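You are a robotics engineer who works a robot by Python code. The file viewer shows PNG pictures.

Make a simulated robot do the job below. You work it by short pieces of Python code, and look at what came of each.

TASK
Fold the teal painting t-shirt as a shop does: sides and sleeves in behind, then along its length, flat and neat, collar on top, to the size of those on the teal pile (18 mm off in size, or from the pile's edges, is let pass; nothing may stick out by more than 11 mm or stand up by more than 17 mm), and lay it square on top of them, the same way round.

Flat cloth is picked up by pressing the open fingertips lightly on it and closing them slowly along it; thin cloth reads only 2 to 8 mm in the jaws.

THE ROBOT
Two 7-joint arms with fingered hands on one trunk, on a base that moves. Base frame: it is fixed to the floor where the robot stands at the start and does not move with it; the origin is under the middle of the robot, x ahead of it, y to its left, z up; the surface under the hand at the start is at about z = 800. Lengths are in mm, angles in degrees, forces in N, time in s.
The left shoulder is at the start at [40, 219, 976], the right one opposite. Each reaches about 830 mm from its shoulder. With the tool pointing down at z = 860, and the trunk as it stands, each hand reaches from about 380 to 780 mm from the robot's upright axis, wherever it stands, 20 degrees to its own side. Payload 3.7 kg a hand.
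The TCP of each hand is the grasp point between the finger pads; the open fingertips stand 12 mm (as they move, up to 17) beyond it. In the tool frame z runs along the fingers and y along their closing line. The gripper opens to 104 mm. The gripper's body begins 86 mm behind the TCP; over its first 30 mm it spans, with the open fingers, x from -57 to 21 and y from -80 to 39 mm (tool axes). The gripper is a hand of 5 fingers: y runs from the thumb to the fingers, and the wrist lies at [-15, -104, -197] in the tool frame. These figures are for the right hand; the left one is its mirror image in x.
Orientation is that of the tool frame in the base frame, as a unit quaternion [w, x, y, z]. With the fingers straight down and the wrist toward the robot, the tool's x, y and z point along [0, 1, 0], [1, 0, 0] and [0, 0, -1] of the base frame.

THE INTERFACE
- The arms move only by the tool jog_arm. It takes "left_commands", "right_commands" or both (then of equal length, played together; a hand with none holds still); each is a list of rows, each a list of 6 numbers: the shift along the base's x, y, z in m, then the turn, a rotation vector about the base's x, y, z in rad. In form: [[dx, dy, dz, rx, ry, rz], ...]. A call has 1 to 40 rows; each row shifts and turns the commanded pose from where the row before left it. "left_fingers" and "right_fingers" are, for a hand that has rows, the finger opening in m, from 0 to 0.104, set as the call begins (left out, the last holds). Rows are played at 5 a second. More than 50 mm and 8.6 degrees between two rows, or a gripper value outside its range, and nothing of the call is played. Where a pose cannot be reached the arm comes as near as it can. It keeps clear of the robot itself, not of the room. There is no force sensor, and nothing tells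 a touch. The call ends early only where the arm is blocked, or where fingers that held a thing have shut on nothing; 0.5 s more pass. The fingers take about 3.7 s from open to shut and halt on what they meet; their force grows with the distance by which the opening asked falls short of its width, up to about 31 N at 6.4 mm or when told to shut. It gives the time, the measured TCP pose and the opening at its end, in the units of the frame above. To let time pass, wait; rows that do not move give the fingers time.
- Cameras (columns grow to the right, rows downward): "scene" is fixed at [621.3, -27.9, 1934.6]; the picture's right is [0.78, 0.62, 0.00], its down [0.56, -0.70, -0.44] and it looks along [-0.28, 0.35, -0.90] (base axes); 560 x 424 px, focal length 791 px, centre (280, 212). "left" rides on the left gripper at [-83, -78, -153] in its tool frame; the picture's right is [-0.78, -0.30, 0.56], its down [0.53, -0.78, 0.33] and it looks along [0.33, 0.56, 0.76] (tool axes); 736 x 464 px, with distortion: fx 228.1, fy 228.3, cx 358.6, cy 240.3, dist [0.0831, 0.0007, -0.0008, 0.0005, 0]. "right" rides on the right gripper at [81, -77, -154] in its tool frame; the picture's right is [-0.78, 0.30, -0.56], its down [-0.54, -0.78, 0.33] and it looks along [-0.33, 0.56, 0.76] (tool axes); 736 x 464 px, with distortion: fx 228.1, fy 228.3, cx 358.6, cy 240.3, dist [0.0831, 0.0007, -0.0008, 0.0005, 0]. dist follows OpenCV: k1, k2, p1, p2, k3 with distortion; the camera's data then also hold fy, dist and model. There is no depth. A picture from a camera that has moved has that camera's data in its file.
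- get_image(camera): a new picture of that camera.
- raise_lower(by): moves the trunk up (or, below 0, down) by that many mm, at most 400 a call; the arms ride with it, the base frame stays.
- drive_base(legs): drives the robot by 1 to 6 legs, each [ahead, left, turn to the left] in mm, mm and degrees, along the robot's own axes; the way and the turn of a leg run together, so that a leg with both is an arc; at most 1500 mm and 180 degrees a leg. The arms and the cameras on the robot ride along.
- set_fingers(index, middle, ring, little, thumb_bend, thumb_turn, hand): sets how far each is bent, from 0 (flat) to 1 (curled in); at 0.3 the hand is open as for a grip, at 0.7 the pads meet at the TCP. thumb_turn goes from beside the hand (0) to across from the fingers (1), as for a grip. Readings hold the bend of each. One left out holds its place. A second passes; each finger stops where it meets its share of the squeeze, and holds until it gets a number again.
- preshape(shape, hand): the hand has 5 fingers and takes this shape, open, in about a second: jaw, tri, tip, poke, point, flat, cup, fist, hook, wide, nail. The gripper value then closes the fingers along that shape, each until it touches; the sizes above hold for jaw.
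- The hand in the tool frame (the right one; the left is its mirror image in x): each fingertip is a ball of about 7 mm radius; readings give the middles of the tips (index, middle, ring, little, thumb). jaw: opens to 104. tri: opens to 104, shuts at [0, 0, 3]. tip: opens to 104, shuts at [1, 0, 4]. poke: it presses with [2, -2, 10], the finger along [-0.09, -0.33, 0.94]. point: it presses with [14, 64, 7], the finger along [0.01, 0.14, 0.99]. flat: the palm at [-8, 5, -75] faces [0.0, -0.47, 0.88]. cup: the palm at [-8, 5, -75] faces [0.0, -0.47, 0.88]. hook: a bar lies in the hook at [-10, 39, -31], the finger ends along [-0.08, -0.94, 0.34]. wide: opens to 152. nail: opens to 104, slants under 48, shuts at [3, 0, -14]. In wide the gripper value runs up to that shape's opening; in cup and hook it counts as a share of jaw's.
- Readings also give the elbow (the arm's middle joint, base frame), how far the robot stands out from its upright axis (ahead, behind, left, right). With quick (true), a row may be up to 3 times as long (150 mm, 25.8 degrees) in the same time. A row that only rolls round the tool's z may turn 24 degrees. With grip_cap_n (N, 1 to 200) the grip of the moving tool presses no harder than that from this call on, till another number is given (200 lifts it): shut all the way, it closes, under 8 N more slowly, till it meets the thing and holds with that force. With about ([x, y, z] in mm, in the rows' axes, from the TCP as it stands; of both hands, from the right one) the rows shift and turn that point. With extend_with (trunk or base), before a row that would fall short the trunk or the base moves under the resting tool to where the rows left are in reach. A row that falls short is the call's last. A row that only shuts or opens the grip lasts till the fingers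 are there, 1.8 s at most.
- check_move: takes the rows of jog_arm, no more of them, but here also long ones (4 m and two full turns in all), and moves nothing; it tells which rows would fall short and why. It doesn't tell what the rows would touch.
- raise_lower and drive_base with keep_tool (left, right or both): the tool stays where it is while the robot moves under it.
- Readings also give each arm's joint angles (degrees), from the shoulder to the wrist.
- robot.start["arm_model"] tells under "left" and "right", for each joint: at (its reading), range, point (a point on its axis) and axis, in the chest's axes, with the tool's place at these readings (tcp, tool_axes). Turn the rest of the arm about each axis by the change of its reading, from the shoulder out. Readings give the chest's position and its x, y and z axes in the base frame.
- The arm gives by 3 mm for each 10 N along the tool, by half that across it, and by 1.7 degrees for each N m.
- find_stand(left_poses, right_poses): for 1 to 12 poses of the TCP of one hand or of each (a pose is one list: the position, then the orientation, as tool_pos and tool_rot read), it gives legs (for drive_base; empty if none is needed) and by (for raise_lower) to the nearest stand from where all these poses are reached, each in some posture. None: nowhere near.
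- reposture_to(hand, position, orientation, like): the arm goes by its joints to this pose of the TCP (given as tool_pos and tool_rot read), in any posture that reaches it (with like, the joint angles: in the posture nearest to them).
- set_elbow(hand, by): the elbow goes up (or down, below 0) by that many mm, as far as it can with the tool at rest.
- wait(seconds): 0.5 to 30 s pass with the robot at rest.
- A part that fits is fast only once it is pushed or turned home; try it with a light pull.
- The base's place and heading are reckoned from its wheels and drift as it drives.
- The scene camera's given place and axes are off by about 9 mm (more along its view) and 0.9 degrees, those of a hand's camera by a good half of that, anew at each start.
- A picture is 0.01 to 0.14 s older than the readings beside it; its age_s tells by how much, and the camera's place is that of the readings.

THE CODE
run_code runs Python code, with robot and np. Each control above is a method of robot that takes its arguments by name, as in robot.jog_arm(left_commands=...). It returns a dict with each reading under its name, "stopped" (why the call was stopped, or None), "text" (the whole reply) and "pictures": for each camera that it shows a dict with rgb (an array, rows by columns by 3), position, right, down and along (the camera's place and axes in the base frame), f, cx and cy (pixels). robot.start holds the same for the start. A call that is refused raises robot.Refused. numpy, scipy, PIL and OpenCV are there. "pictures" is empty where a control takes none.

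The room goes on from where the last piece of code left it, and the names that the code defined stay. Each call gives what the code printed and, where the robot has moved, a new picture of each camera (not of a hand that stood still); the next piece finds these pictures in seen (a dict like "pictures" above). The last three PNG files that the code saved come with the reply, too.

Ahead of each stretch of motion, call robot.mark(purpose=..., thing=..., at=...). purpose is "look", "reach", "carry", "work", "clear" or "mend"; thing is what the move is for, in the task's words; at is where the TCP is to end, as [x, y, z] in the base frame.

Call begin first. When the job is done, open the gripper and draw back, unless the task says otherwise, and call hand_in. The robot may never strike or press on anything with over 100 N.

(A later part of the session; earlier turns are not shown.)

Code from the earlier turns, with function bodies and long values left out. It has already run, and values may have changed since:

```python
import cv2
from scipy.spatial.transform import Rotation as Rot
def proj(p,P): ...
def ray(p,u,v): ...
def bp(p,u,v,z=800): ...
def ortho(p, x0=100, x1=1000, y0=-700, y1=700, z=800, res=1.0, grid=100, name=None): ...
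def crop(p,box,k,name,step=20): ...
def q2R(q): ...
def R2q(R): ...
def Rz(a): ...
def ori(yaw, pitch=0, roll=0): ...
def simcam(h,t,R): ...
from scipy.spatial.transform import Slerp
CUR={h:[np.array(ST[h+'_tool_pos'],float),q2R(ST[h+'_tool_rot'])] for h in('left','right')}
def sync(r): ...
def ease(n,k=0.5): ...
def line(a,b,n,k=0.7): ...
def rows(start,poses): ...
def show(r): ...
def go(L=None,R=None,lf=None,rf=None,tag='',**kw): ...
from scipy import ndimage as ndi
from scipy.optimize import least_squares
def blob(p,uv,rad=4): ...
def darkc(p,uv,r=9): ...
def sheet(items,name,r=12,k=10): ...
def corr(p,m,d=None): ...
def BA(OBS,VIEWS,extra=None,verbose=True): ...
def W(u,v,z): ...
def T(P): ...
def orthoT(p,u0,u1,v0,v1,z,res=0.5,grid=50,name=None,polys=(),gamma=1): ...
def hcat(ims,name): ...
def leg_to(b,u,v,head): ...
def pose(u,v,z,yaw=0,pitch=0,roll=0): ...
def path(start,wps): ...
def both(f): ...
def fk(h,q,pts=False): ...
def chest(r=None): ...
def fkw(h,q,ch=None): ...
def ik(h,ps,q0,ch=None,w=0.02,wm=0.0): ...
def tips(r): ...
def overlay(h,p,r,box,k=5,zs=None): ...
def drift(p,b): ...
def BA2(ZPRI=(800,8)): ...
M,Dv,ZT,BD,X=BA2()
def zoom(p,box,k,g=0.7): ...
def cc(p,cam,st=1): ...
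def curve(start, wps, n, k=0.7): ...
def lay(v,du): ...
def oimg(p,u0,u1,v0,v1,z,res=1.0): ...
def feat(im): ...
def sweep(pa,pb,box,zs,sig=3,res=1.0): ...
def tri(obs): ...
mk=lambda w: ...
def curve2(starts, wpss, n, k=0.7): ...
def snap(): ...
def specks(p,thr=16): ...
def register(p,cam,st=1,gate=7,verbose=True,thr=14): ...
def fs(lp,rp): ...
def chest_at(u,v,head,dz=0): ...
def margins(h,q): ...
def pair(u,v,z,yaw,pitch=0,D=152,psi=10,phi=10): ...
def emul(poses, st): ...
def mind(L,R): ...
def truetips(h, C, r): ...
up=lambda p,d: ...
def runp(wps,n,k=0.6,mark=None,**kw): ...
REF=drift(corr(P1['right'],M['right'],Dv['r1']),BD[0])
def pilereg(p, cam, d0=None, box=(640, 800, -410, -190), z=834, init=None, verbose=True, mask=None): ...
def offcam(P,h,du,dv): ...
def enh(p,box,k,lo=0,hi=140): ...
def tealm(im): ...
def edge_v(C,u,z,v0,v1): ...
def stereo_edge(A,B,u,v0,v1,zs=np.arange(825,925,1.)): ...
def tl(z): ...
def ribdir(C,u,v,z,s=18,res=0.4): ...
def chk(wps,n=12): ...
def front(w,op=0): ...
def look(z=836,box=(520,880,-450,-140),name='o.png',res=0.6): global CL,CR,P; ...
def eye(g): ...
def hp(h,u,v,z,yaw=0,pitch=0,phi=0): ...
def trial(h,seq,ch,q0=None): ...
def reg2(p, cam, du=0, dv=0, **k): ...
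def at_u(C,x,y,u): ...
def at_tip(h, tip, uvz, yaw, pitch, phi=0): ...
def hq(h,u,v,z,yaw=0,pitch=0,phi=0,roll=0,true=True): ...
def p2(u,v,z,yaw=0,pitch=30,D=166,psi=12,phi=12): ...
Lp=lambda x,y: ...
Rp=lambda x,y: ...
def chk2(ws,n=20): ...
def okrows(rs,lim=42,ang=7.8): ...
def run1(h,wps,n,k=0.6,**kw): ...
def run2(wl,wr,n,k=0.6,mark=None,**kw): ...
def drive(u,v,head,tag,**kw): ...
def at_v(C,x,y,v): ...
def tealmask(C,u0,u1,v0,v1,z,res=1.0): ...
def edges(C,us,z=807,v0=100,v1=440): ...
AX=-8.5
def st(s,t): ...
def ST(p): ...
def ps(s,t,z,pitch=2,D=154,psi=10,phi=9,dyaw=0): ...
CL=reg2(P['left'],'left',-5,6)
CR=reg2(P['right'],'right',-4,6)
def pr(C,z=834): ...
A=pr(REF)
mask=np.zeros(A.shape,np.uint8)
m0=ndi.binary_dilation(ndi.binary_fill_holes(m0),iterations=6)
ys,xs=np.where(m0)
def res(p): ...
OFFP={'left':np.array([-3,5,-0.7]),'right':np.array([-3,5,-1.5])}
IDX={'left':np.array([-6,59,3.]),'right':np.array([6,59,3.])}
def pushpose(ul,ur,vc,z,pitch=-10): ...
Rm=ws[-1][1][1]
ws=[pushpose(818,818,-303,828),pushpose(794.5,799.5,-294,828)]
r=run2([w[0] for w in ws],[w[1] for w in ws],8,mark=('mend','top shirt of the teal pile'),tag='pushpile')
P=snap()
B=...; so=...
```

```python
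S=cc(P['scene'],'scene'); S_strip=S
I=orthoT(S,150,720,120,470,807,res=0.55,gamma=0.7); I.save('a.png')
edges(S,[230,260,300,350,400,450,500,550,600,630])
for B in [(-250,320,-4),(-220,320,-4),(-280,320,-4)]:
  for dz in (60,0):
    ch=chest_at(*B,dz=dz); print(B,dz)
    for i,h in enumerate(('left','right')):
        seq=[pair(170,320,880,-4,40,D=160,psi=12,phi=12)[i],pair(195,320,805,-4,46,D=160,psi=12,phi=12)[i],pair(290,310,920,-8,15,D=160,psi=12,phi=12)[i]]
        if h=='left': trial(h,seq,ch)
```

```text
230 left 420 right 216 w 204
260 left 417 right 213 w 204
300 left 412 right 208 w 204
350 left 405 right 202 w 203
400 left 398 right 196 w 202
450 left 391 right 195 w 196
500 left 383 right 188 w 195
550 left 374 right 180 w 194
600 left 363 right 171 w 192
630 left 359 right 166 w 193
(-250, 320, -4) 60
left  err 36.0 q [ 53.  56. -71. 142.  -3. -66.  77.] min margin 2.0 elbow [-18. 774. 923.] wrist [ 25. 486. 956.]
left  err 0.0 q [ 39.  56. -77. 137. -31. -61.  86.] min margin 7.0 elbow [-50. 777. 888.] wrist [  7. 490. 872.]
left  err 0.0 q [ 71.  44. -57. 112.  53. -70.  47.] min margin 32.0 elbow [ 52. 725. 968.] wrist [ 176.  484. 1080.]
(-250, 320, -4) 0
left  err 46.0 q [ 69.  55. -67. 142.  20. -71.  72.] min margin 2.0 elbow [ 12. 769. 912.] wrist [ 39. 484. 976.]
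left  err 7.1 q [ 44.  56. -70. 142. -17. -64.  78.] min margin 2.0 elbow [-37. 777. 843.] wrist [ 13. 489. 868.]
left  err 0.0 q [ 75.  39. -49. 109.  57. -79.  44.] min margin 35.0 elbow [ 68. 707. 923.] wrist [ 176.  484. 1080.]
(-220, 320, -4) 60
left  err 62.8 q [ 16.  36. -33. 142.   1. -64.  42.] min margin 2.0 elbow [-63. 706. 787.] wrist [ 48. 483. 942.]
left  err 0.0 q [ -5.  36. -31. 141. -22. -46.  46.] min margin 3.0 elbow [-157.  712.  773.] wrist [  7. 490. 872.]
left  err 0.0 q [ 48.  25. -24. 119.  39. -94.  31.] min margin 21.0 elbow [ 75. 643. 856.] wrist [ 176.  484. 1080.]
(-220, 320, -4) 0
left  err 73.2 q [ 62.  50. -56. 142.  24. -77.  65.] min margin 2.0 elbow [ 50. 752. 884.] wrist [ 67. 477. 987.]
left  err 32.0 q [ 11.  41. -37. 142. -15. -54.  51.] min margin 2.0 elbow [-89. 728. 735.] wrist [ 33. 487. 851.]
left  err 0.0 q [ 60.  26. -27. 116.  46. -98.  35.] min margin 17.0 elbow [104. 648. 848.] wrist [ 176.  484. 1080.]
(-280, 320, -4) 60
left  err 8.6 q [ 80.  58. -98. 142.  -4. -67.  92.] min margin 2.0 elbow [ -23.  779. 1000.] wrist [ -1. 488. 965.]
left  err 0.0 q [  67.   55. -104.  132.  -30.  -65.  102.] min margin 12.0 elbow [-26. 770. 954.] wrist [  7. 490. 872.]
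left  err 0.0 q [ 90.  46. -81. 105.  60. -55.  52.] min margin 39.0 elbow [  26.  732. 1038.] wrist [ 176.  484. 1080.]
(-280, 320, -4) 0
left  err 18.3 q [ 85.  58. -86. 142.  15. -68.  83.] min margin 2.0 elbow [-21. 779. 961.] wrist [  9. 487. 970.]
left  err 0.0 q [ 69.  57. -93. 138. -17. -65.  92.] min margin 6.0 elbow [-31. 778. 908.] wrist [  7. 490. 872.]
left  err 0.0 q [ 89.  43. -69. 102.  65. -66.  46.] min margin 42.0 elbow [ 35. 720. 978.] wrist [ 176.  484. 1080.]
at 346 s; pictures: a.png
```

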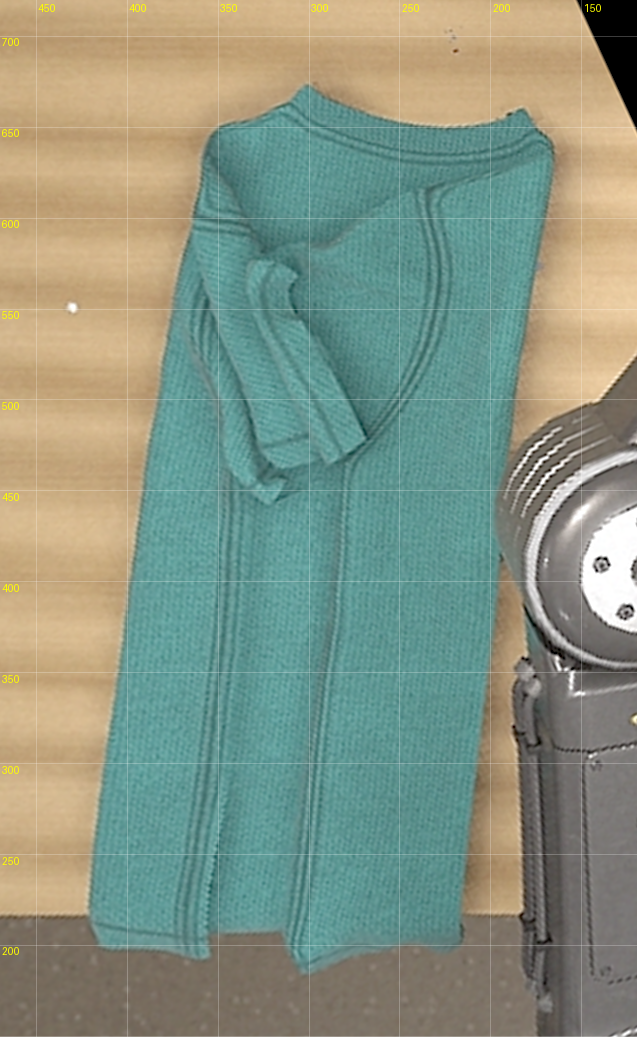

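```python
ws=[pushpose(799,804,-294,838),pushpose(799,804,-294,868),pair(690,-272,925,-4,8,D=164,psi=10,phi=10),pair(608,-245,915,-8,25,D=166,psi=12,phi=12)]
ch=chest()
for i,h in enumerate(('left','right')): trial(h,[w[i] for w in ws],ch)
r=run2([w[0] for w in ws],[w[1] for w in ws],16,mark=('clear','top shirt of the teal pile'),tag='offpile')
P=snap()
CL=reg2(P['left'],'left',-1,8); CR=reg2(P['right'],'right',-1,8)
hcat([orthoT(CL,500,870,-450,-150,830,res=0.5,gamma=0.7),orthoT(CR,500,870,-450,-150,830,res=0.5,gamma=0.7)],'b.png')
PILE2=(CL,CR)
```

```text
left  err 0.0 q [ 105.   12. -117.   58.  102.  -52.   50.] min margin 30.0 elbow [ 478.   43. 1108.] wrist [ 684. -160. 1057.]
left  err 0.0 q [ 108.   12. -116.   57.  104.  -55.   49.] min margin 31.0 elbow [ 474.   43. 1122.] wrist [ 684. -160. 1087.]
left  err 0.0 q [ 117.   29. -115.   94.   73.  -48.   73.] min margin 32.0 elbow [ 445.  138. 1158.] wrist [ 581. -116. 1102.]
left  err 0.0 q [ 110.   45. -110.  125.   34.  -55.   93.] min margin 19.0 elbow [ 420.  218. 1111.] wrist [ 469.  -65. 1049.]
right  err 0.0 q [  99.   15. -110.   42.  114.  -57.   11.] min margin 37.0 elbow [ 403. -502. 1077.] wrist [ 688. -438. 1058.]
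right  err 0.0 q [ 102.   15. -109.   41.  115.  -60.   10.] min margin 38.0 elbow [ 401. -500. 1091.] wrist [ 688. -438. 1088.]
right  err 0.0 q [ 111.   36. -108.   90.   79.  -46.   52.] min margin 39.0 elbow [ 334. -598. 1123.] wrist [ 560. -412. 1102.]
right  err 0.0 q [ 101.   47. -100.  125.   35.  -59.   85.] min margin 19.0 elbow [ 299. -644. 1075.] wrist [ 425. -380. 1049.]
t 352.5 stopped None base [131.9, -144.6, 6.0] chest [134.4, -141.2, 1035.6]
  left [640.0, -8.3, 915.9] [0.196, 0.74, 0.637, 0.096] w 96.1 j [121.3, 40.7, -123.5, 124.3, 32.5, -49.5, 103.1] elb [349.1, 297.1, 1157.0]
  right [657.1, -173.2, 915.0] [0.078, 0.555, 0.803, 0.205] w 103.0 j [116.6, 43.9, -118.2, 124.7, 32.9, -51.4, 97.6] elb [435.0, -538.9, 1135.0]
   err left [-0.5 -0.2  0.9]   err right [-0.8 -0.   0. ]
left tcp [ 619.  -162.9  915.9] bend [0.31, 0.3, 0.3, 0.3, 0.33, 0.97] 
   tool [[-6.3, 59.2, 2.1], [11.1, 58.4, 4.2], [28.5, 59.1, 0.1], [42.9, 57.4, -19.0], [-0.2, -59.5, 2.4]] 
   lowest z [932.1 928.  930.1 945.1 882.2]
right tcp [ 595.7 -327.   915. ] bend [0.3, 0.3, 0.3, 0.3, 0.3, 0.97] 
   tool [[6.1, 58.1, 3.1], [-11.8, 58.9, 4.1], [-27.7, 58.8, 0.0], [-42.7, 56.7, -18.6], [0.5, -58.5, 2.5]] 
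   lowest z [930.  927.6 929.6 944.  881.5]
left 2 d(uvz) [-0.5 -0.6  0.9] rot [ 0.03 -0.02 -0.28] rms 0.15
right 0 d(uvz) [0. 0. 0.] rot [0. 0. 0.] rms None
at 355 s; pictures: scene, right, left, b.png
```

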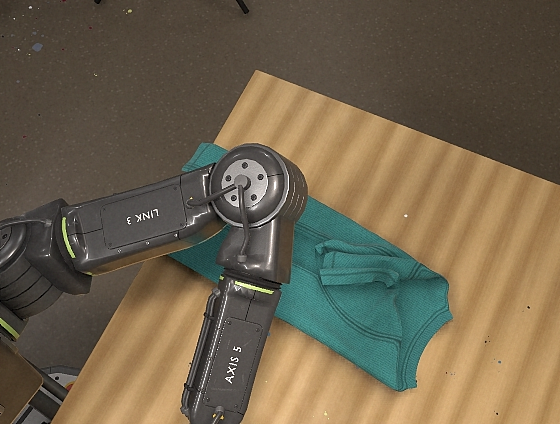

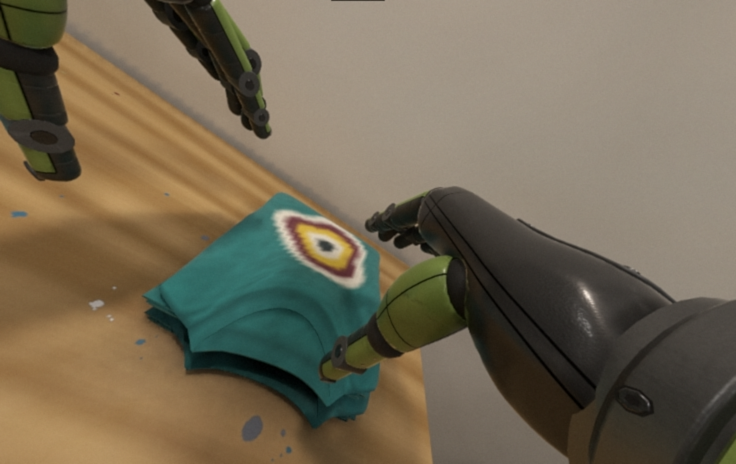

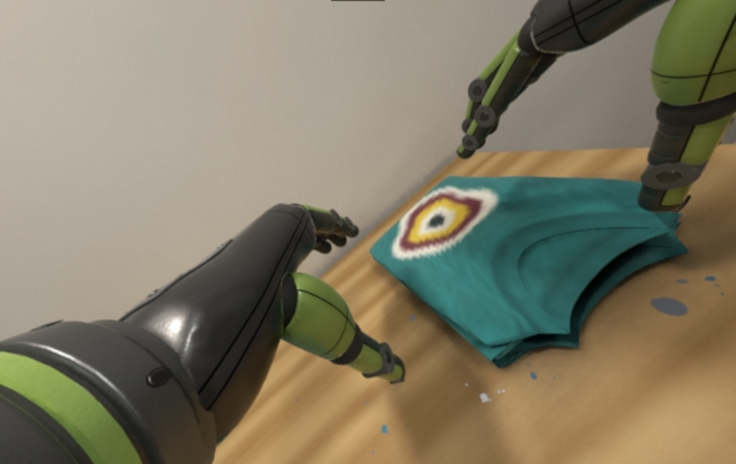

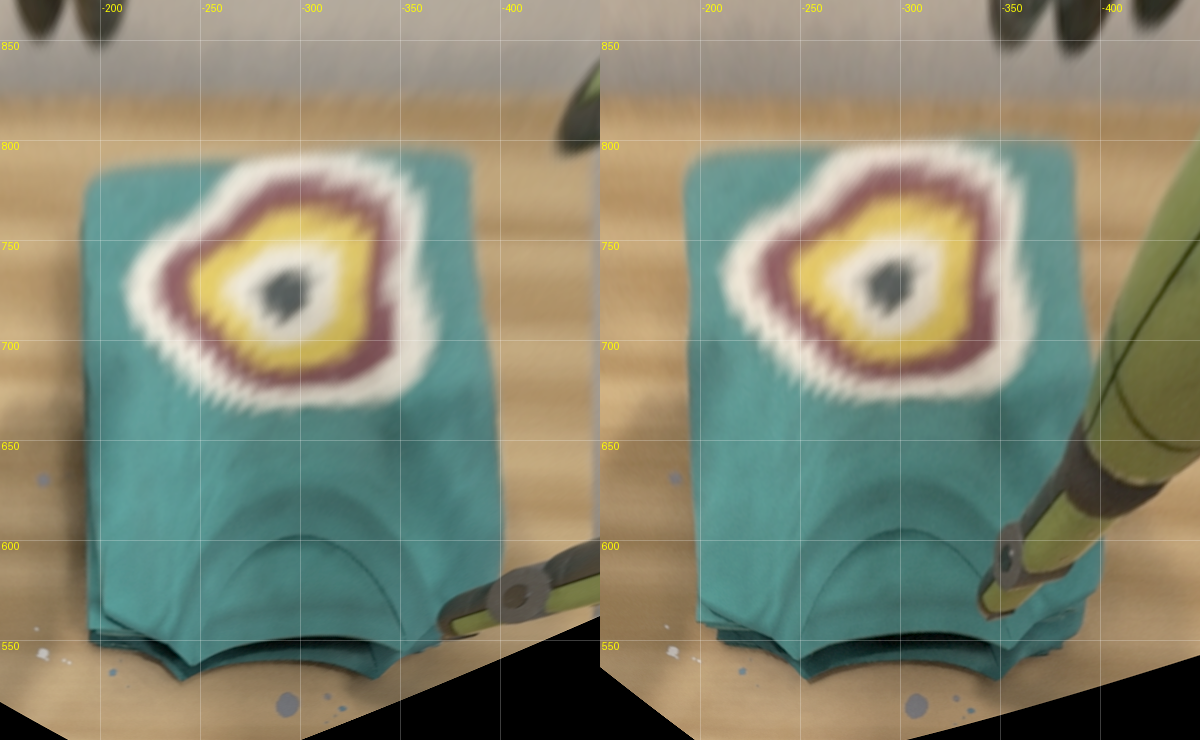

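```python
print(T(bp(S,240,10,0)).round(),T(bp(S,120,2,0)).round())
robot.mark(purpose='reach',thing='hem of the teal t-shirt',at=W(215,205,915).round().tolist())
r=drive(-295,335,-4,'drive11')
P=snap(); S=cc(P['scene'],'scene')
hcat([enh(P['left'],(0,0,736,464),1.2,0,200),enh(P['right'],(0,0,736,464),1.2,0,200)],'a.png')
CL=reg2(P['left'],'left',-2,3); CR=reg2(P['right'],'right',-2,3)
```

```text
[-198. 1310.   -0.] [-551. 1180.    0.]
t 360.1 stopped None base [-367.0, 265.2, 10.0] chest [-367.3, 264.1, 1035.7]
  left [128.9, 429.5, 914.9] [0.192, 0.719, 0.66, 0.101] w 96.1 j [121.2, 40.6, -123.6, 124.1, 32.6, -49.4, 103.0] elb [-182.1, 715.1, 1157.0]
  right [156.1, 266.7, 914.1] [0.071, 0.528, 0.821, 0.207] w 103.0 j [116.5, 43.8, -118.2, 124.6, 33.0, -51.4, 97.6] elb [-42.0, -111.9, 1135.1]
[229. 386. 915.] [216. 221. 914.]
left 8 d(uvz) [ 0.5 -1.2 -1. ] rot [-0.07 -0.43 -0.19] rms 1.52
right 7 d(uvz) [ 2.   3.5 -1.3] rot [-0.04  0.12 -0.05] rms 1.01
at 363 s; pictures: scene, right, left, a.png
```

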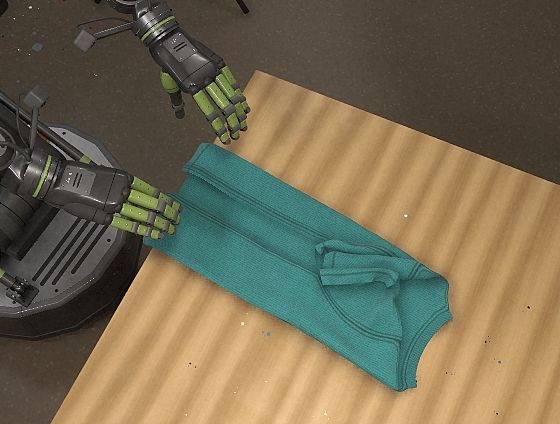

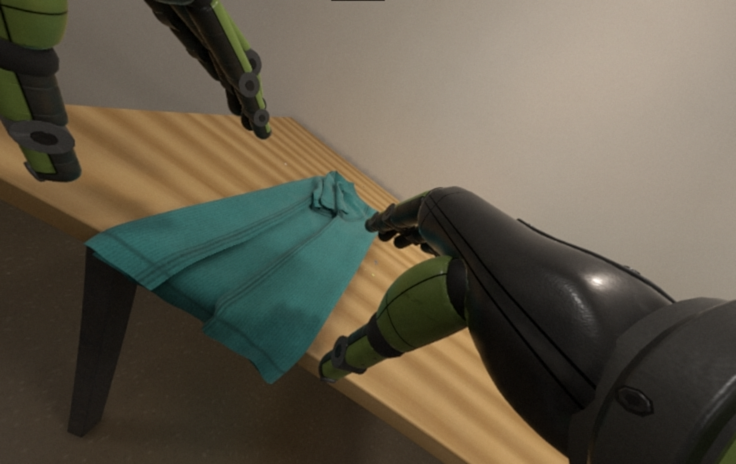

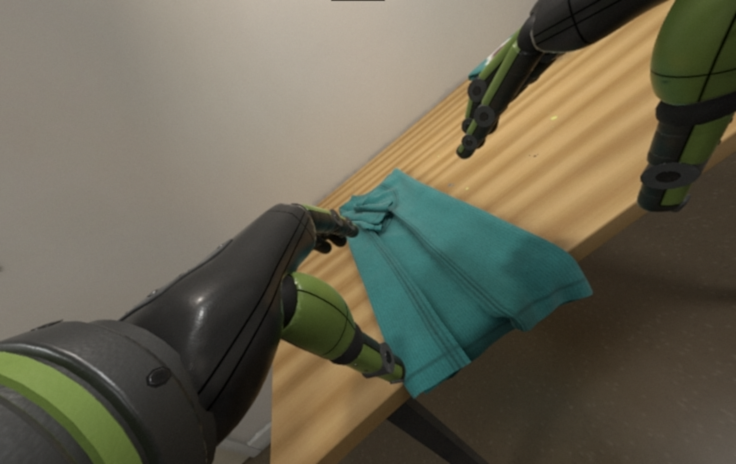

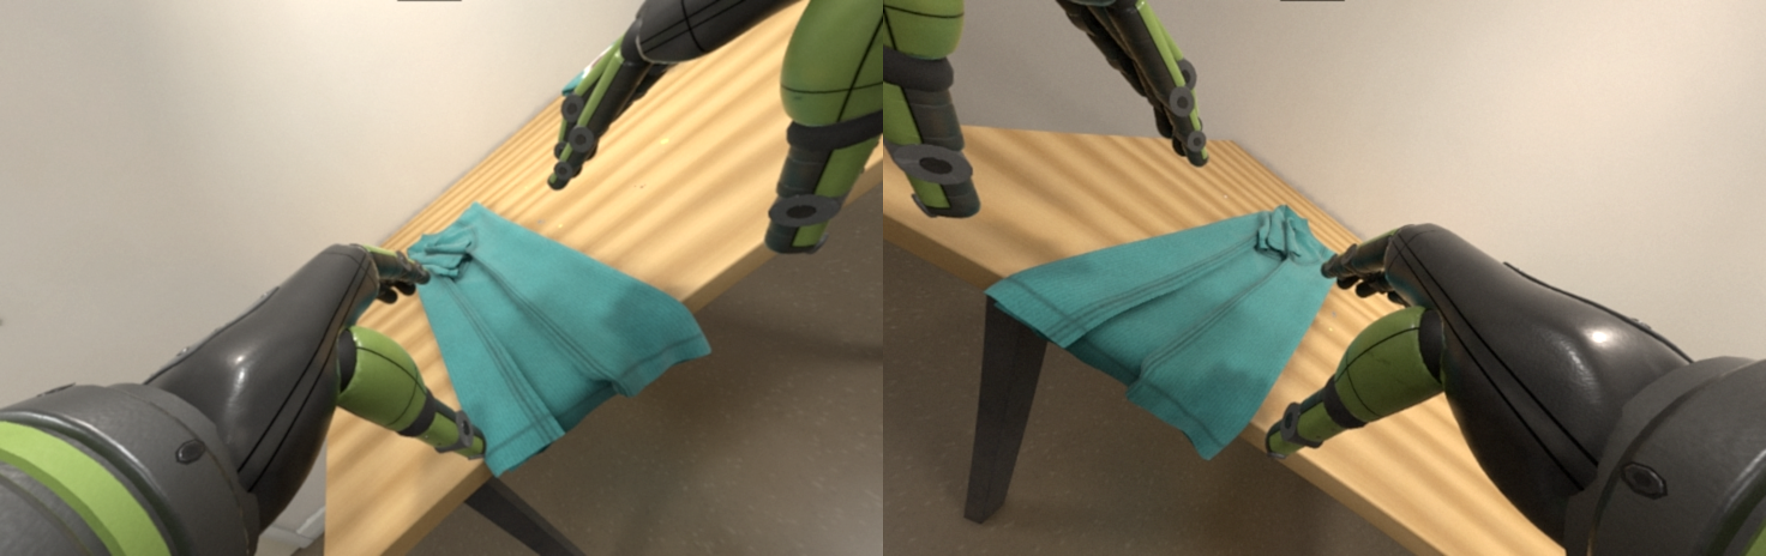

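```python
a=crop(P['left'],(380,230,620,410),4,'a.png'); b=crop(P['right'],(70,220,330,400),4,'b.png')
```

```text
at 363 s; pictures: a.png, b.png
```

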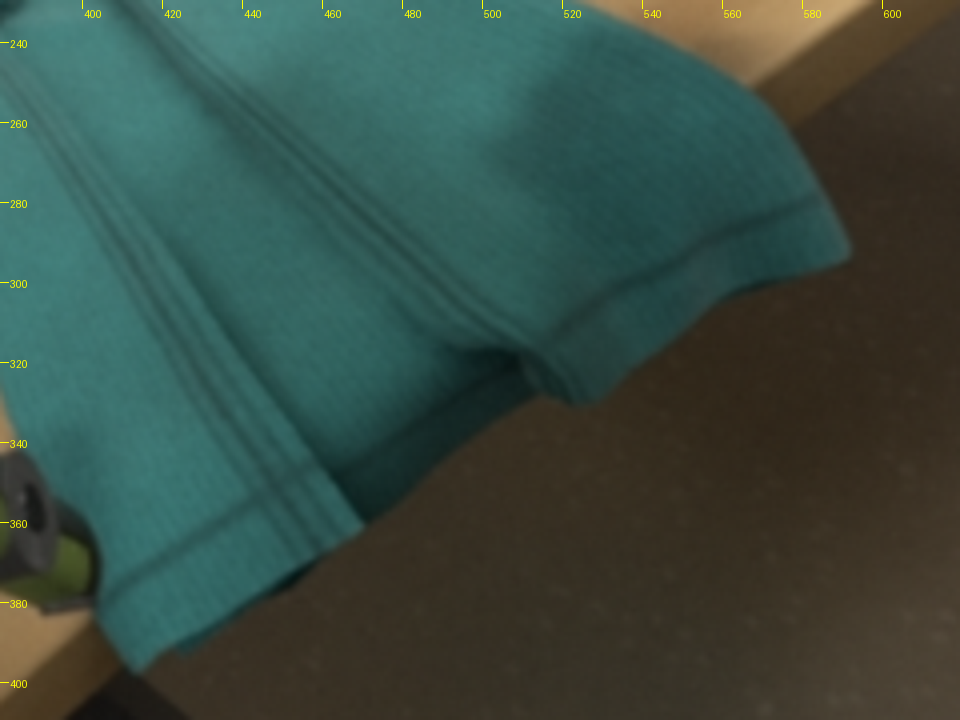

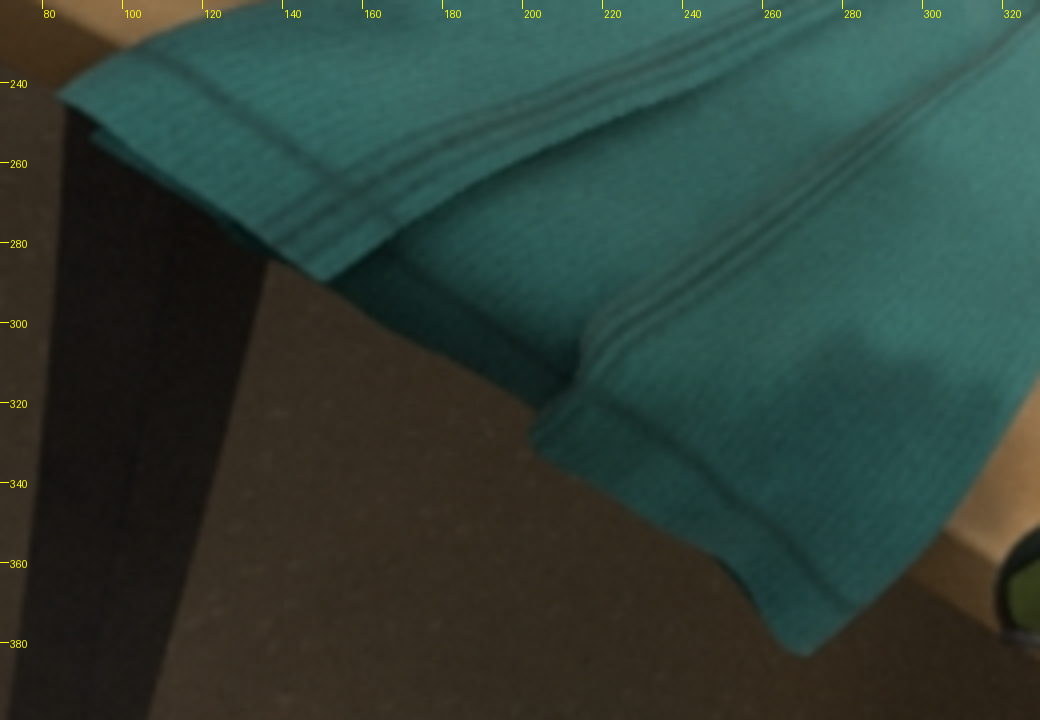

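```python
A=cc(P['left'],'left'); B=cc(P['right'],'right')
for nm,a,b in [('Lcorner',(414,398),(83.5,243)),('Lflap inner',(471,361),(151,290)),('Rflap inner',(527,331),(202,330)),('Rcorner',(592.5,294),(270,383.5)),('R hemline',(583,278),(283,372)),('mid kink',(560,305),(250,360))]:
    print(nm,tri([(A,a),(B,b)]))
print('edge',[T(bp(A,*q,802)).round(1) for q in [(567,250),(596,230),(380,398.5),(402,385)]],[T(bp(B,*q,802)).round(1) for q in [(101,231),(78,220),(305,351),(319,360)]])
for h,C in (('left',A),('right',B)):
    print(h,(T(C['position'])-T(corr(P[h],M[h])['position'])).round(1))
print(BD)
```

```text
Lcorner (array([203.7, 418.7, 794.2]), [array([-1.7, -3.9]), array([-5.4,  2.3])])
Lflap inner (array([194.9, 354.3, 796.5]), [array([-1.7, -2.6]), array([-3.1,  2.1])])
Rflap inner (array([185. , 300.1, 799.5]), [array([-2.1, -2.3]), array([-2.4,  2.2])])
Rcorner (array([193. , 222.1, 763. ]), [array([-1.7, -1.4]), array([-1.2,  1.6])])
R hemline (array([201.5, 217.7, 775.6]), [array([-1. , -0.8]), array([-0.7,  1. ])])
mid kink (array([197.5, 251.7, 771.3]), [array([-1.6, -1.5]), array([-1.4,  1.6])])
edge [array([215. , 211.9, 802. ]), array([214.2, 180.6, 802. ]), array([215.6, 447.8, 802. ]), array([211.7, 421.7, 802. ])] [array([218.2, 418.9, 802. ]), array([217.3, 435.3, 802. ]), array([215.4, 211.6, 802. ]), array([215.2, 194.4, 802. ])]
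left [-0.7 -1.2  0. ]
right [-0.9 -1.2  0. ]
[[ 0.          0.          0.        ]
 [-0.55479611 -2.63846779 -0.1496347 ]]
at 363 s; pictures: none, as the robot has not moved
```

```python
def Rh(h,yaw,pitch,psi=12,phi=12): return pair(0,0,0,yaw,pitch,psi=psi,phi=phi)[0 if h=='left' else 1][1]
def thumb(h,uvz,op,pitch,yaw=AX,psi=12,phi=12):
    Rm=Rh(h,yaw,pitch,psi,phi); return (W(*uvz)-Rm@np.array([0,-(op/2+7.7),2.7]),Rm)
ch=chest()
wsR=[thumb('right',(150,243,800),72,50),thumb('right',(165,243,760),72,58),thumb('right',(190,243,749),72,58),thumb('right',(212,243,750),72,58),thumb('right',(199,243,785),72,58)]
wsL=[thumb('left',(150,405,800),60,50),thumb('left',(160,402,775),60,58),thumb('left',(205,398,768),60,58)]
trial('right',wsR,ch); trial('left',wsL,ch)
for w in wsR+wsL: print(T(w[0]).round())
for nm,h,w,op in (('R','right',wsR[3],72),):
    s=1
    print([T(w[0]+w[1]@np.array(q)).round() for q in ([6,43,4],[-11,43,4],[-28,44,0],[-43,43,-15],[81,-77,-154])])
print(T(wsL[1][0]+wsL[1][1]@np.array([-83,-78,-153])).round(),T(wsL[2][0]+wsL[2][1]@np.array([-83,-78,-153])).round())
```

```text
right  err 0.0 q [  90.   33. -126.  131.  -21.  -90.  115.] min margin 13.0 elbow [  -6.  -56. 1023.] wrist [-36. 202. 887.]
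right  err 0.0 q [  83.   28. -131.  122.  -34.  -95.  118.] min margin 16.0 elbow [  1. -37. 985.] wrist [-31. 204. 821.]
right  err 0.0 q [  82.   28. -131.  116.  -34.  -90.  121.] min margin 16.0 elbow [  4. -33. 984.] wrist [ -6. 204. 810.]
right  err 0.0 q [  83.   27. -130.  113.  -32.  -87.  122.] min margin 17.0 elbow [  6. -30. 988.] wrist [ 16. 204. 811.]
right  err 0.0 q [  87.   29. -128.  120.  -29.  -88.  119.] min margin 19.0 elbow [   3.  -40. 1009.] wrist [  3. 204. 846.]
left  err 0.0 q [  93.   44. -132.  135.  -32.  -77.  118.] min margin 9.0 elbow [  19.  749. 1034.] wrist [-20. 500. 883.]
left  err 0.0 q [  85.   40. -134.  128.  -46.  -83.  120.] min margin 13.0 elbow [  27.  734. 1001.] wrist [-19. 498. 832.]
left  err 0.0 q [  86.   39. -133.  119.  -43.  -77.  125.] min margin 14.0 elbow [  33.  725. 1006.] wrist [ 26. 494. 825.]
[177. 248. 835.]
[187. 248. 798.]
[212. 248. 787.]
[234. 248. 788.]
[221. 248. 823.]
[170. 395. 830.]
[176. 392. 808.]
[221. 388. 801.]
[array([259., 260., 821.]), array([262., 243., 822.]), array([261., 226., 826.]), array([250., 210., 834.]), array([ 53., 306., 804.])]
[-14. 388. 823.] [ 31. 384. 816.]
at 363 s; pictures: none, as the robot has not moved
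```

```python
wl=[thumb('left',(150,410,815),60,48),thumb('left',(155,404,785),60,56),thumb('left',(160,402,775),60,58)]
wr=[thumb('right',(152,240,805),72,48),thumb('right',(165,243,760),72,58),thumb('right',(188,243,749),72,58)]
r=run2(wl,wr,14,mark=('reach','hem of the teal t-shirt'),lf=60,rf=72,tag='prehem2')
P=snap()
hcat([enh(P['left'],(250,60,736,464),1.7,0,150),enh(P['right'],(0,60,486,464),1.7,0,150)],'a.png')
```

```text
t 369.5 stopped None base [-367.2, 265.3, 10.0] chest [-368.5, 264.9, 1035.3]
  left [75.6, 422.7, 808.4] [0.347, 0.69, 0.549, 0.32] w 60.4 j [75.4, 45.5, -122.3, 128.0, -47.7, -76.2, 112.9] elb [-182.0, 736.1, 966.0]
  right [142.7, 290.9, 787.5] [0.286, 0.482, 0.738, 0.376] w 72.2 j [77.0, 31.8, -123.7, 117.1, -37.3, -87.0, 115.7] elb [-2.9, -50.0, 962.0]
   err left [-0.4 -0.5  0.6]   err right [-0.5 -0.8  0.8]
left tcp [175.6 391.9 808.4] bend [0.47, 0.47, 0.47, 0.47, 0.47, 0.99] 
   tool [[-5.1, 37.0, 3.9], [11.1, 36.8, 4.1], [28.5, 38.3, 1.0], [41.8, 40.2, -11.9], [0.5, -37.6, 3.1]] 
   lowest z [829.6 830.3 834.4 843.9 768.5]
right tcp [208.8 247.7 787.5] bend [0.42, 0.42, 0.42, 0.42, 0.43, 0.99] 
   tool [[5.7, 43.3, 3.7], [-11.1, 42.5, 4.7], [-26.4, 44.0, -0.6], [-41.8, 45.2, -13.3], [-0.2, -44.6, 3.2]] 
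   lowest z [814.1 813.9 819.  827.9 741.7]
at 370 s; pictures: scene, right, left, a.png
```

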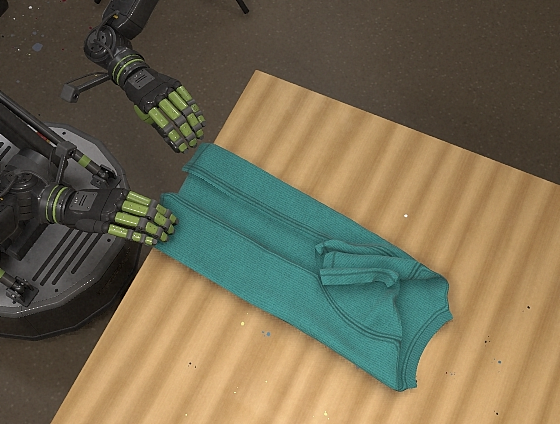

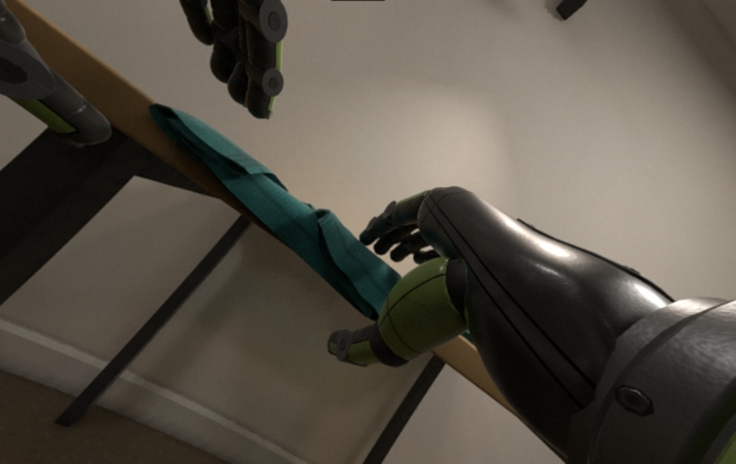

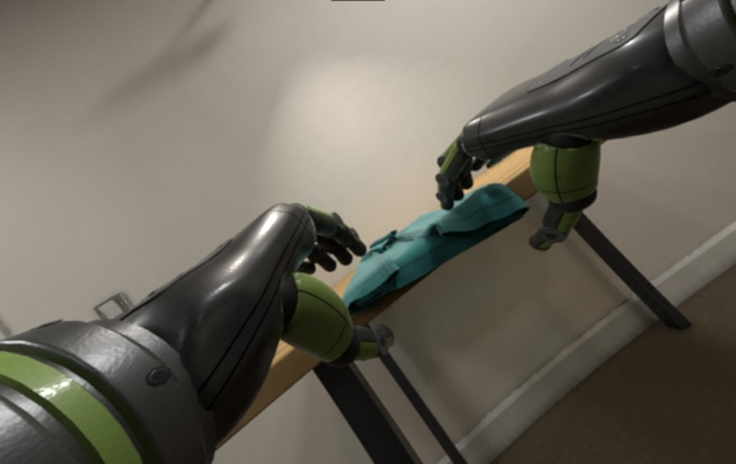

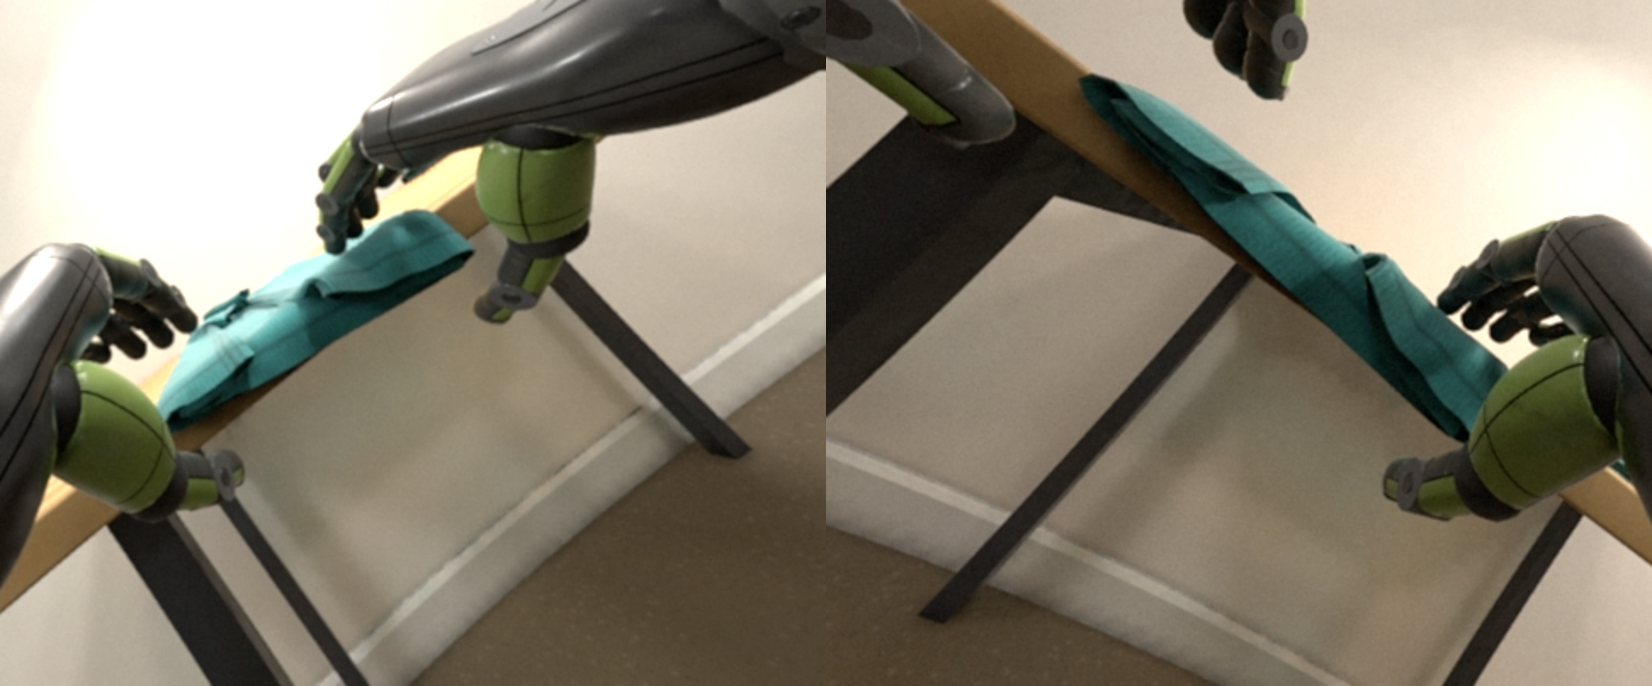

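```python
crop(P['left'],(420,170,600,270),6,'a.png'); crop(P['right'],(130,80,400,340),4,'b.png')
A2=cc(P['left'],'left'); B2=cc(P['right'],'right')
for q in [(203,243,770),(196,243,768),(210,243,775),(215,243,777),(215,243,802),(203,243,762),(193,222,763),(188,243,749)]:
    print(q,proj(A2,W(*q)).round(1),proj(B2,W(*q)).round(1))
```

```text
(203, 243, 770) [507.9 222.9] [349.6 303.4]
(196, 243, 768) [514.7 223.2] [349.5 309. ]
(210, 243, 775) [499.6 220.2] [351.9 295.1]
(215, 243, 777) [495.1 219.5] [352.3 291.2]
(215, 243, 802) [479.4 200.4] [370.6 266.3]
(203, 243, 762) [513.5 229.4] [343.2 312.1]
(193, 222, 763) [539.1 213.4] [368.6 331.9]
(188, 243, 749) [535.9 238.5] [334.7 336.5]
at 370 s; pictures: a.png, b.png
```

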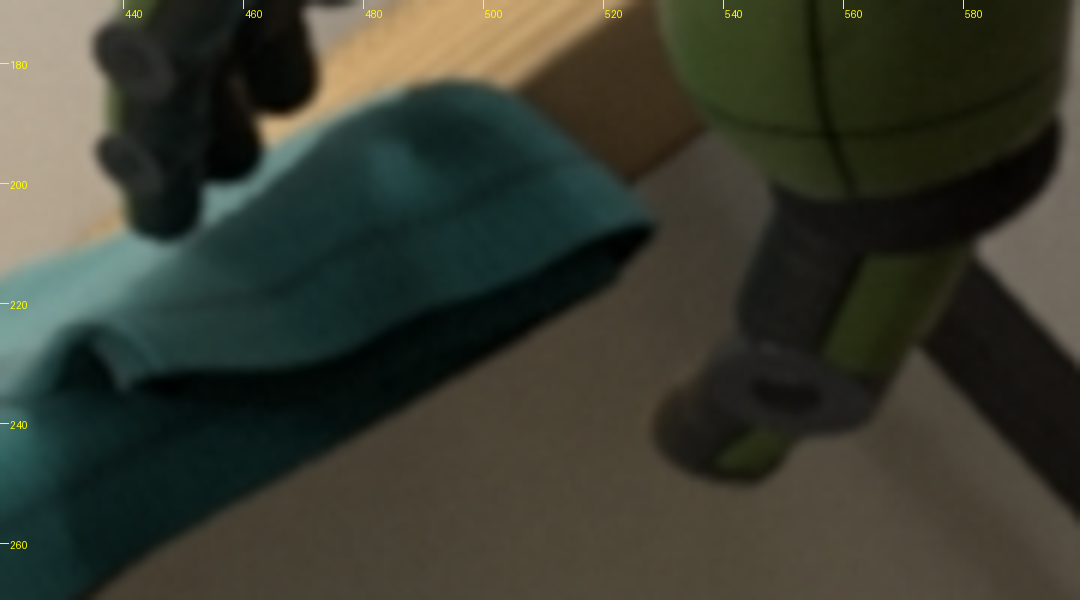

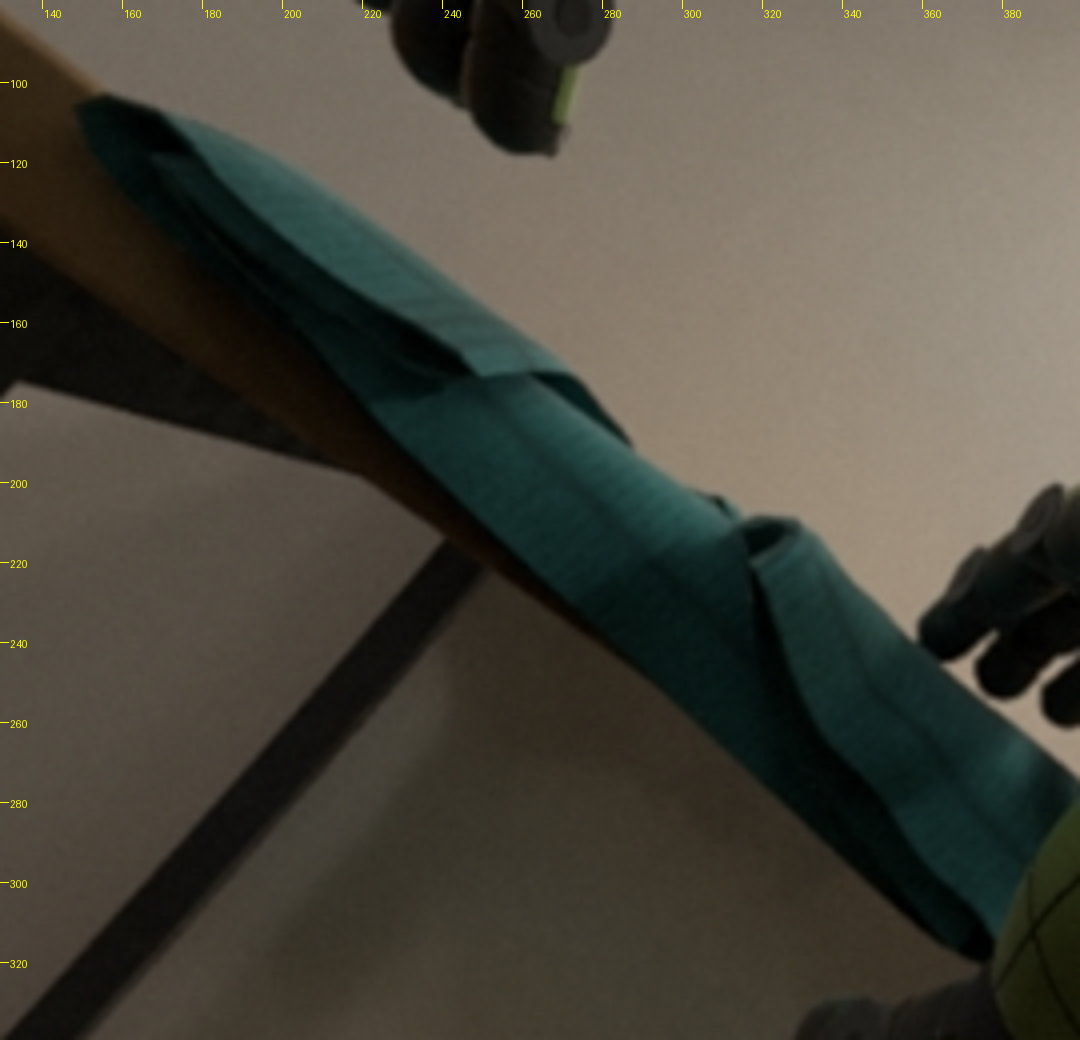

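```python
wr=[thumb('right',(207,243,749),72,58),thumb('right',(220,243,752),72,58),thumb('right',(211,243,762),72,58),thumb('right',(203,243,774),72,58),thumb('right',(199,243,792),72,56)]
r=run1('right',wr,12,mark=('reach','hem of the teal t-shirt'),tag='scoopR2')
P=snap()
hcat([enh(P['left'],(400,100,620,300),4,0,130),enh(P['right'],(260,150,480,400),3.2,0,130)],'a.png')
```

```text
t 372.4 stopped None base [-367.2, 265.3, 10.0] chest [-368.4, 264.9, 1035.7]
  left [75.6, 422.6, 808.3] [0.347, 0.69, 0.549, 0.32] w 60.4 j [75.3, 45.5, -122.3, 127.9, -47.8, -76.3, 112.9] elb [-182.0, 736.1, 967.0]
  right [155.2, 293.9, 830.3] [0.274, 0.488, 0.744, 0.366] w 72.2 j [83.3, 33.9, -120.4, 121.2, -29.0, -83.3, 112.8] elb [-0.0, -59.9, 995.0]
   err left [-0.4 -0.6  0.5]   err right [ 0.  -0.6  1.3]
left tcp [175.6 391.8 808.3] bend [0.47, 0.47, 0.47, 0.47, 0.47, 0.99] 
   tool [[-5.1, 37.0, 3.9], [11.1, 36.8, 4.1], [28.5, 38.3, 1.0], [41.8, 40.2, -11.9], [0.5, -37.6, 3.1]] 
   lowest z [829.5 830.2 834.3 843.8 768.4]
right tcp [221.7 247.6 830.3] bend [0.42, 0.42, 0.42, 0.42, 0.43, 0.99] 
   tool [[5.7, 43.3, 3.7], [-11.1, 42.5, 4.7], [-26.4, 44.0, -0.6], [-41.8, 45.2, -13.3], [-0.2, -44.6, 3.2]] 
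   lowest z [856.  855.6 860.7 869.8 785.3]
at 372 s; pictures: scene, right, a.png
```

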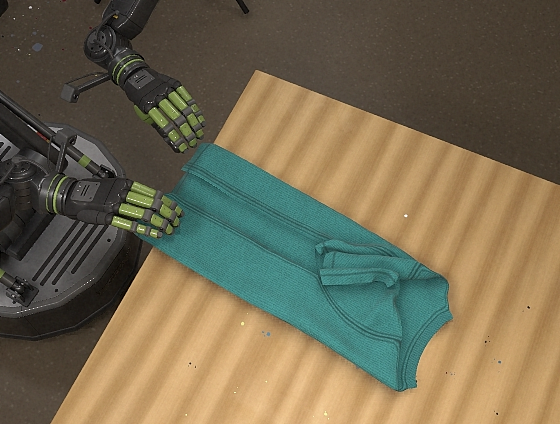

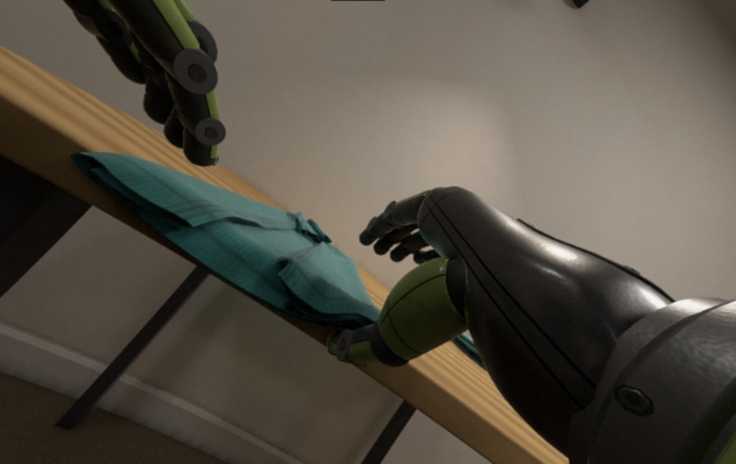

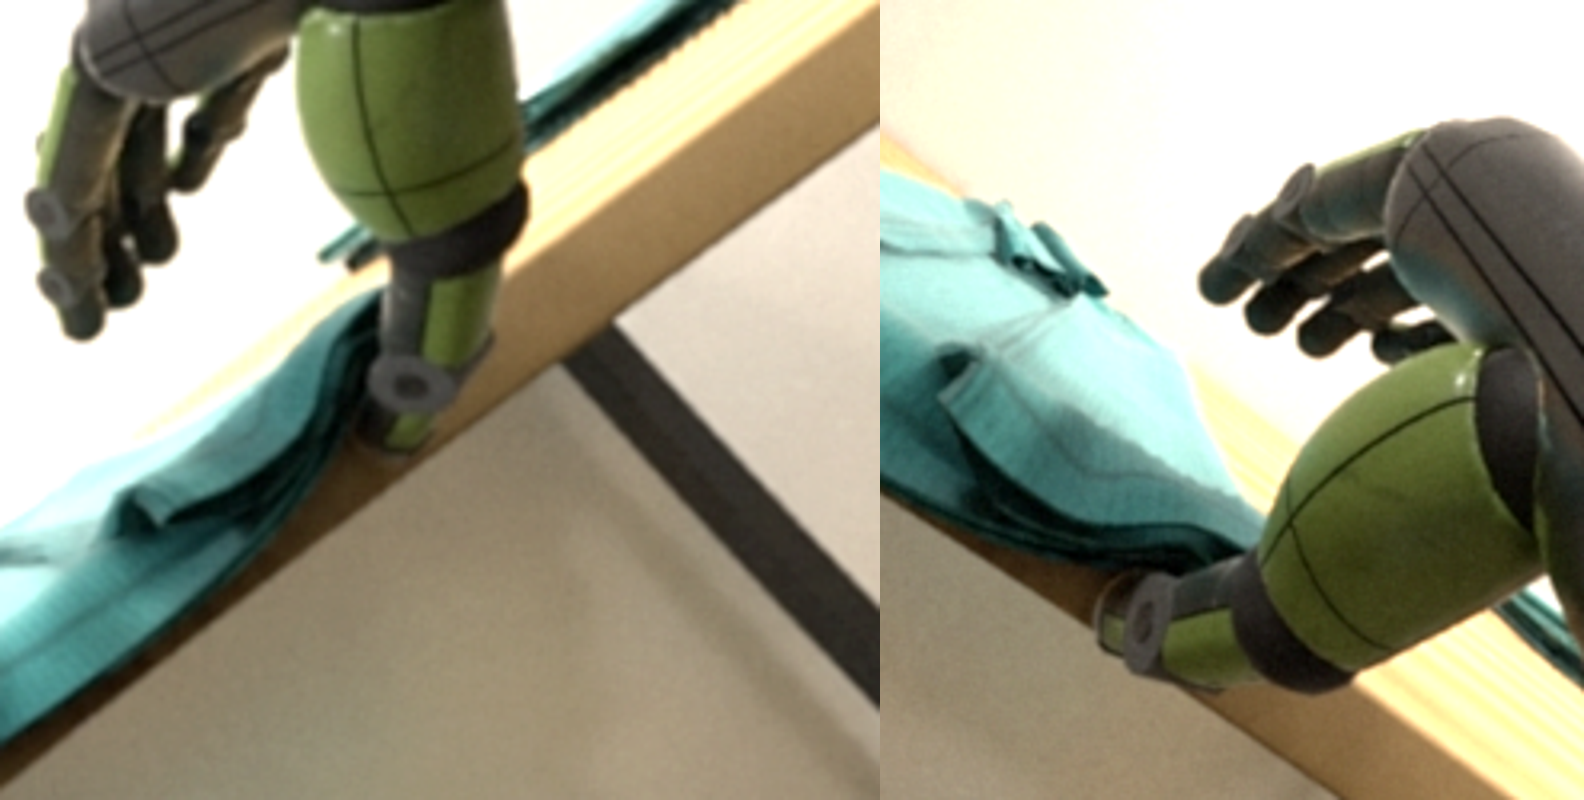

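```python
def lin(a,b,n):
    sl=Slerp([0,1],Rot.from_matrix([a[1],b[1]])); return [(a[0]+(b[0]-a[0])*x,sl(x).as_matrix()) for x in np.arange(1,n+1)/n]
end=(W(203,246,819),Rh('right',AX,54))
R_=[tuple(CUR['right'])]+lin(CUR['right'],end,12)+[end]*3
robot.mark(purpose='reach',thing='hem of the teal t-shirt',at=end[0].round().tolist())
r=go(R=R_,rf=0,tag='closeR2'); tips(r)
P=snap()
hcat([enh(P['left'],(400,100,620,300),4,0,130),enh(P['right'],(260,150,480,400),3.2,0,130)],'a.png')
```

```text
t 378.5 stopped None base [-367.2, 265.3, 10.0] chest [-368.5, 264.9, 1035.7]
  left [75.6, 422.6, 808.3] [0.347, 0.69, 0.549, 0.32] w 60.4 j [75.3, 45.5, -122.3, 127.9, -47.8, -76.3, 112.9] elb [-182.0, 736.1, 967.0]
  right [137.5, 287.0, 820.0] [0.262, 0.491, 0.75, 0.356] w 0.0 j [81.8, 35.1, -120.7, 124.2, -29.4, -84.6, 111.9] elb [-3.8, -65.9, 988.0]
   err left [-0.4 -0.6  0.5]   err right [ 0.  -0.8  1. ]
left tcp [175.6 391.8 808.3] bend [0.47, 0.47, 0.47, 0.47, 0.47, 0.99] 
   tool [[-5.1, 37.0, 3.9], [11.1, 36.8, 4.1], [28.5, 38.3, 1.0], [41.8, 40.2, -11.9], [0.5, -37.6, 3.1]] 
   lowest z [829.5 830.2 834.3 843.8 768.4]
right tcp [202.8 245.2 820. ] bend [0.68, 0.71, 0.72, 0.72, 0.69, 1.0] 
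   tool [[6.3, 3.4, 5.7], [-10.2, 1.9, 4.9], [-27.2, -0.5, 1.5], [-43.0, 1.1, -12.6], [0.3, -11.8, 3.8]] 
   lowest z [811.9 812.  812.9 823.4 801.3]
at 381 s; pictures: scene, right, a.png
```

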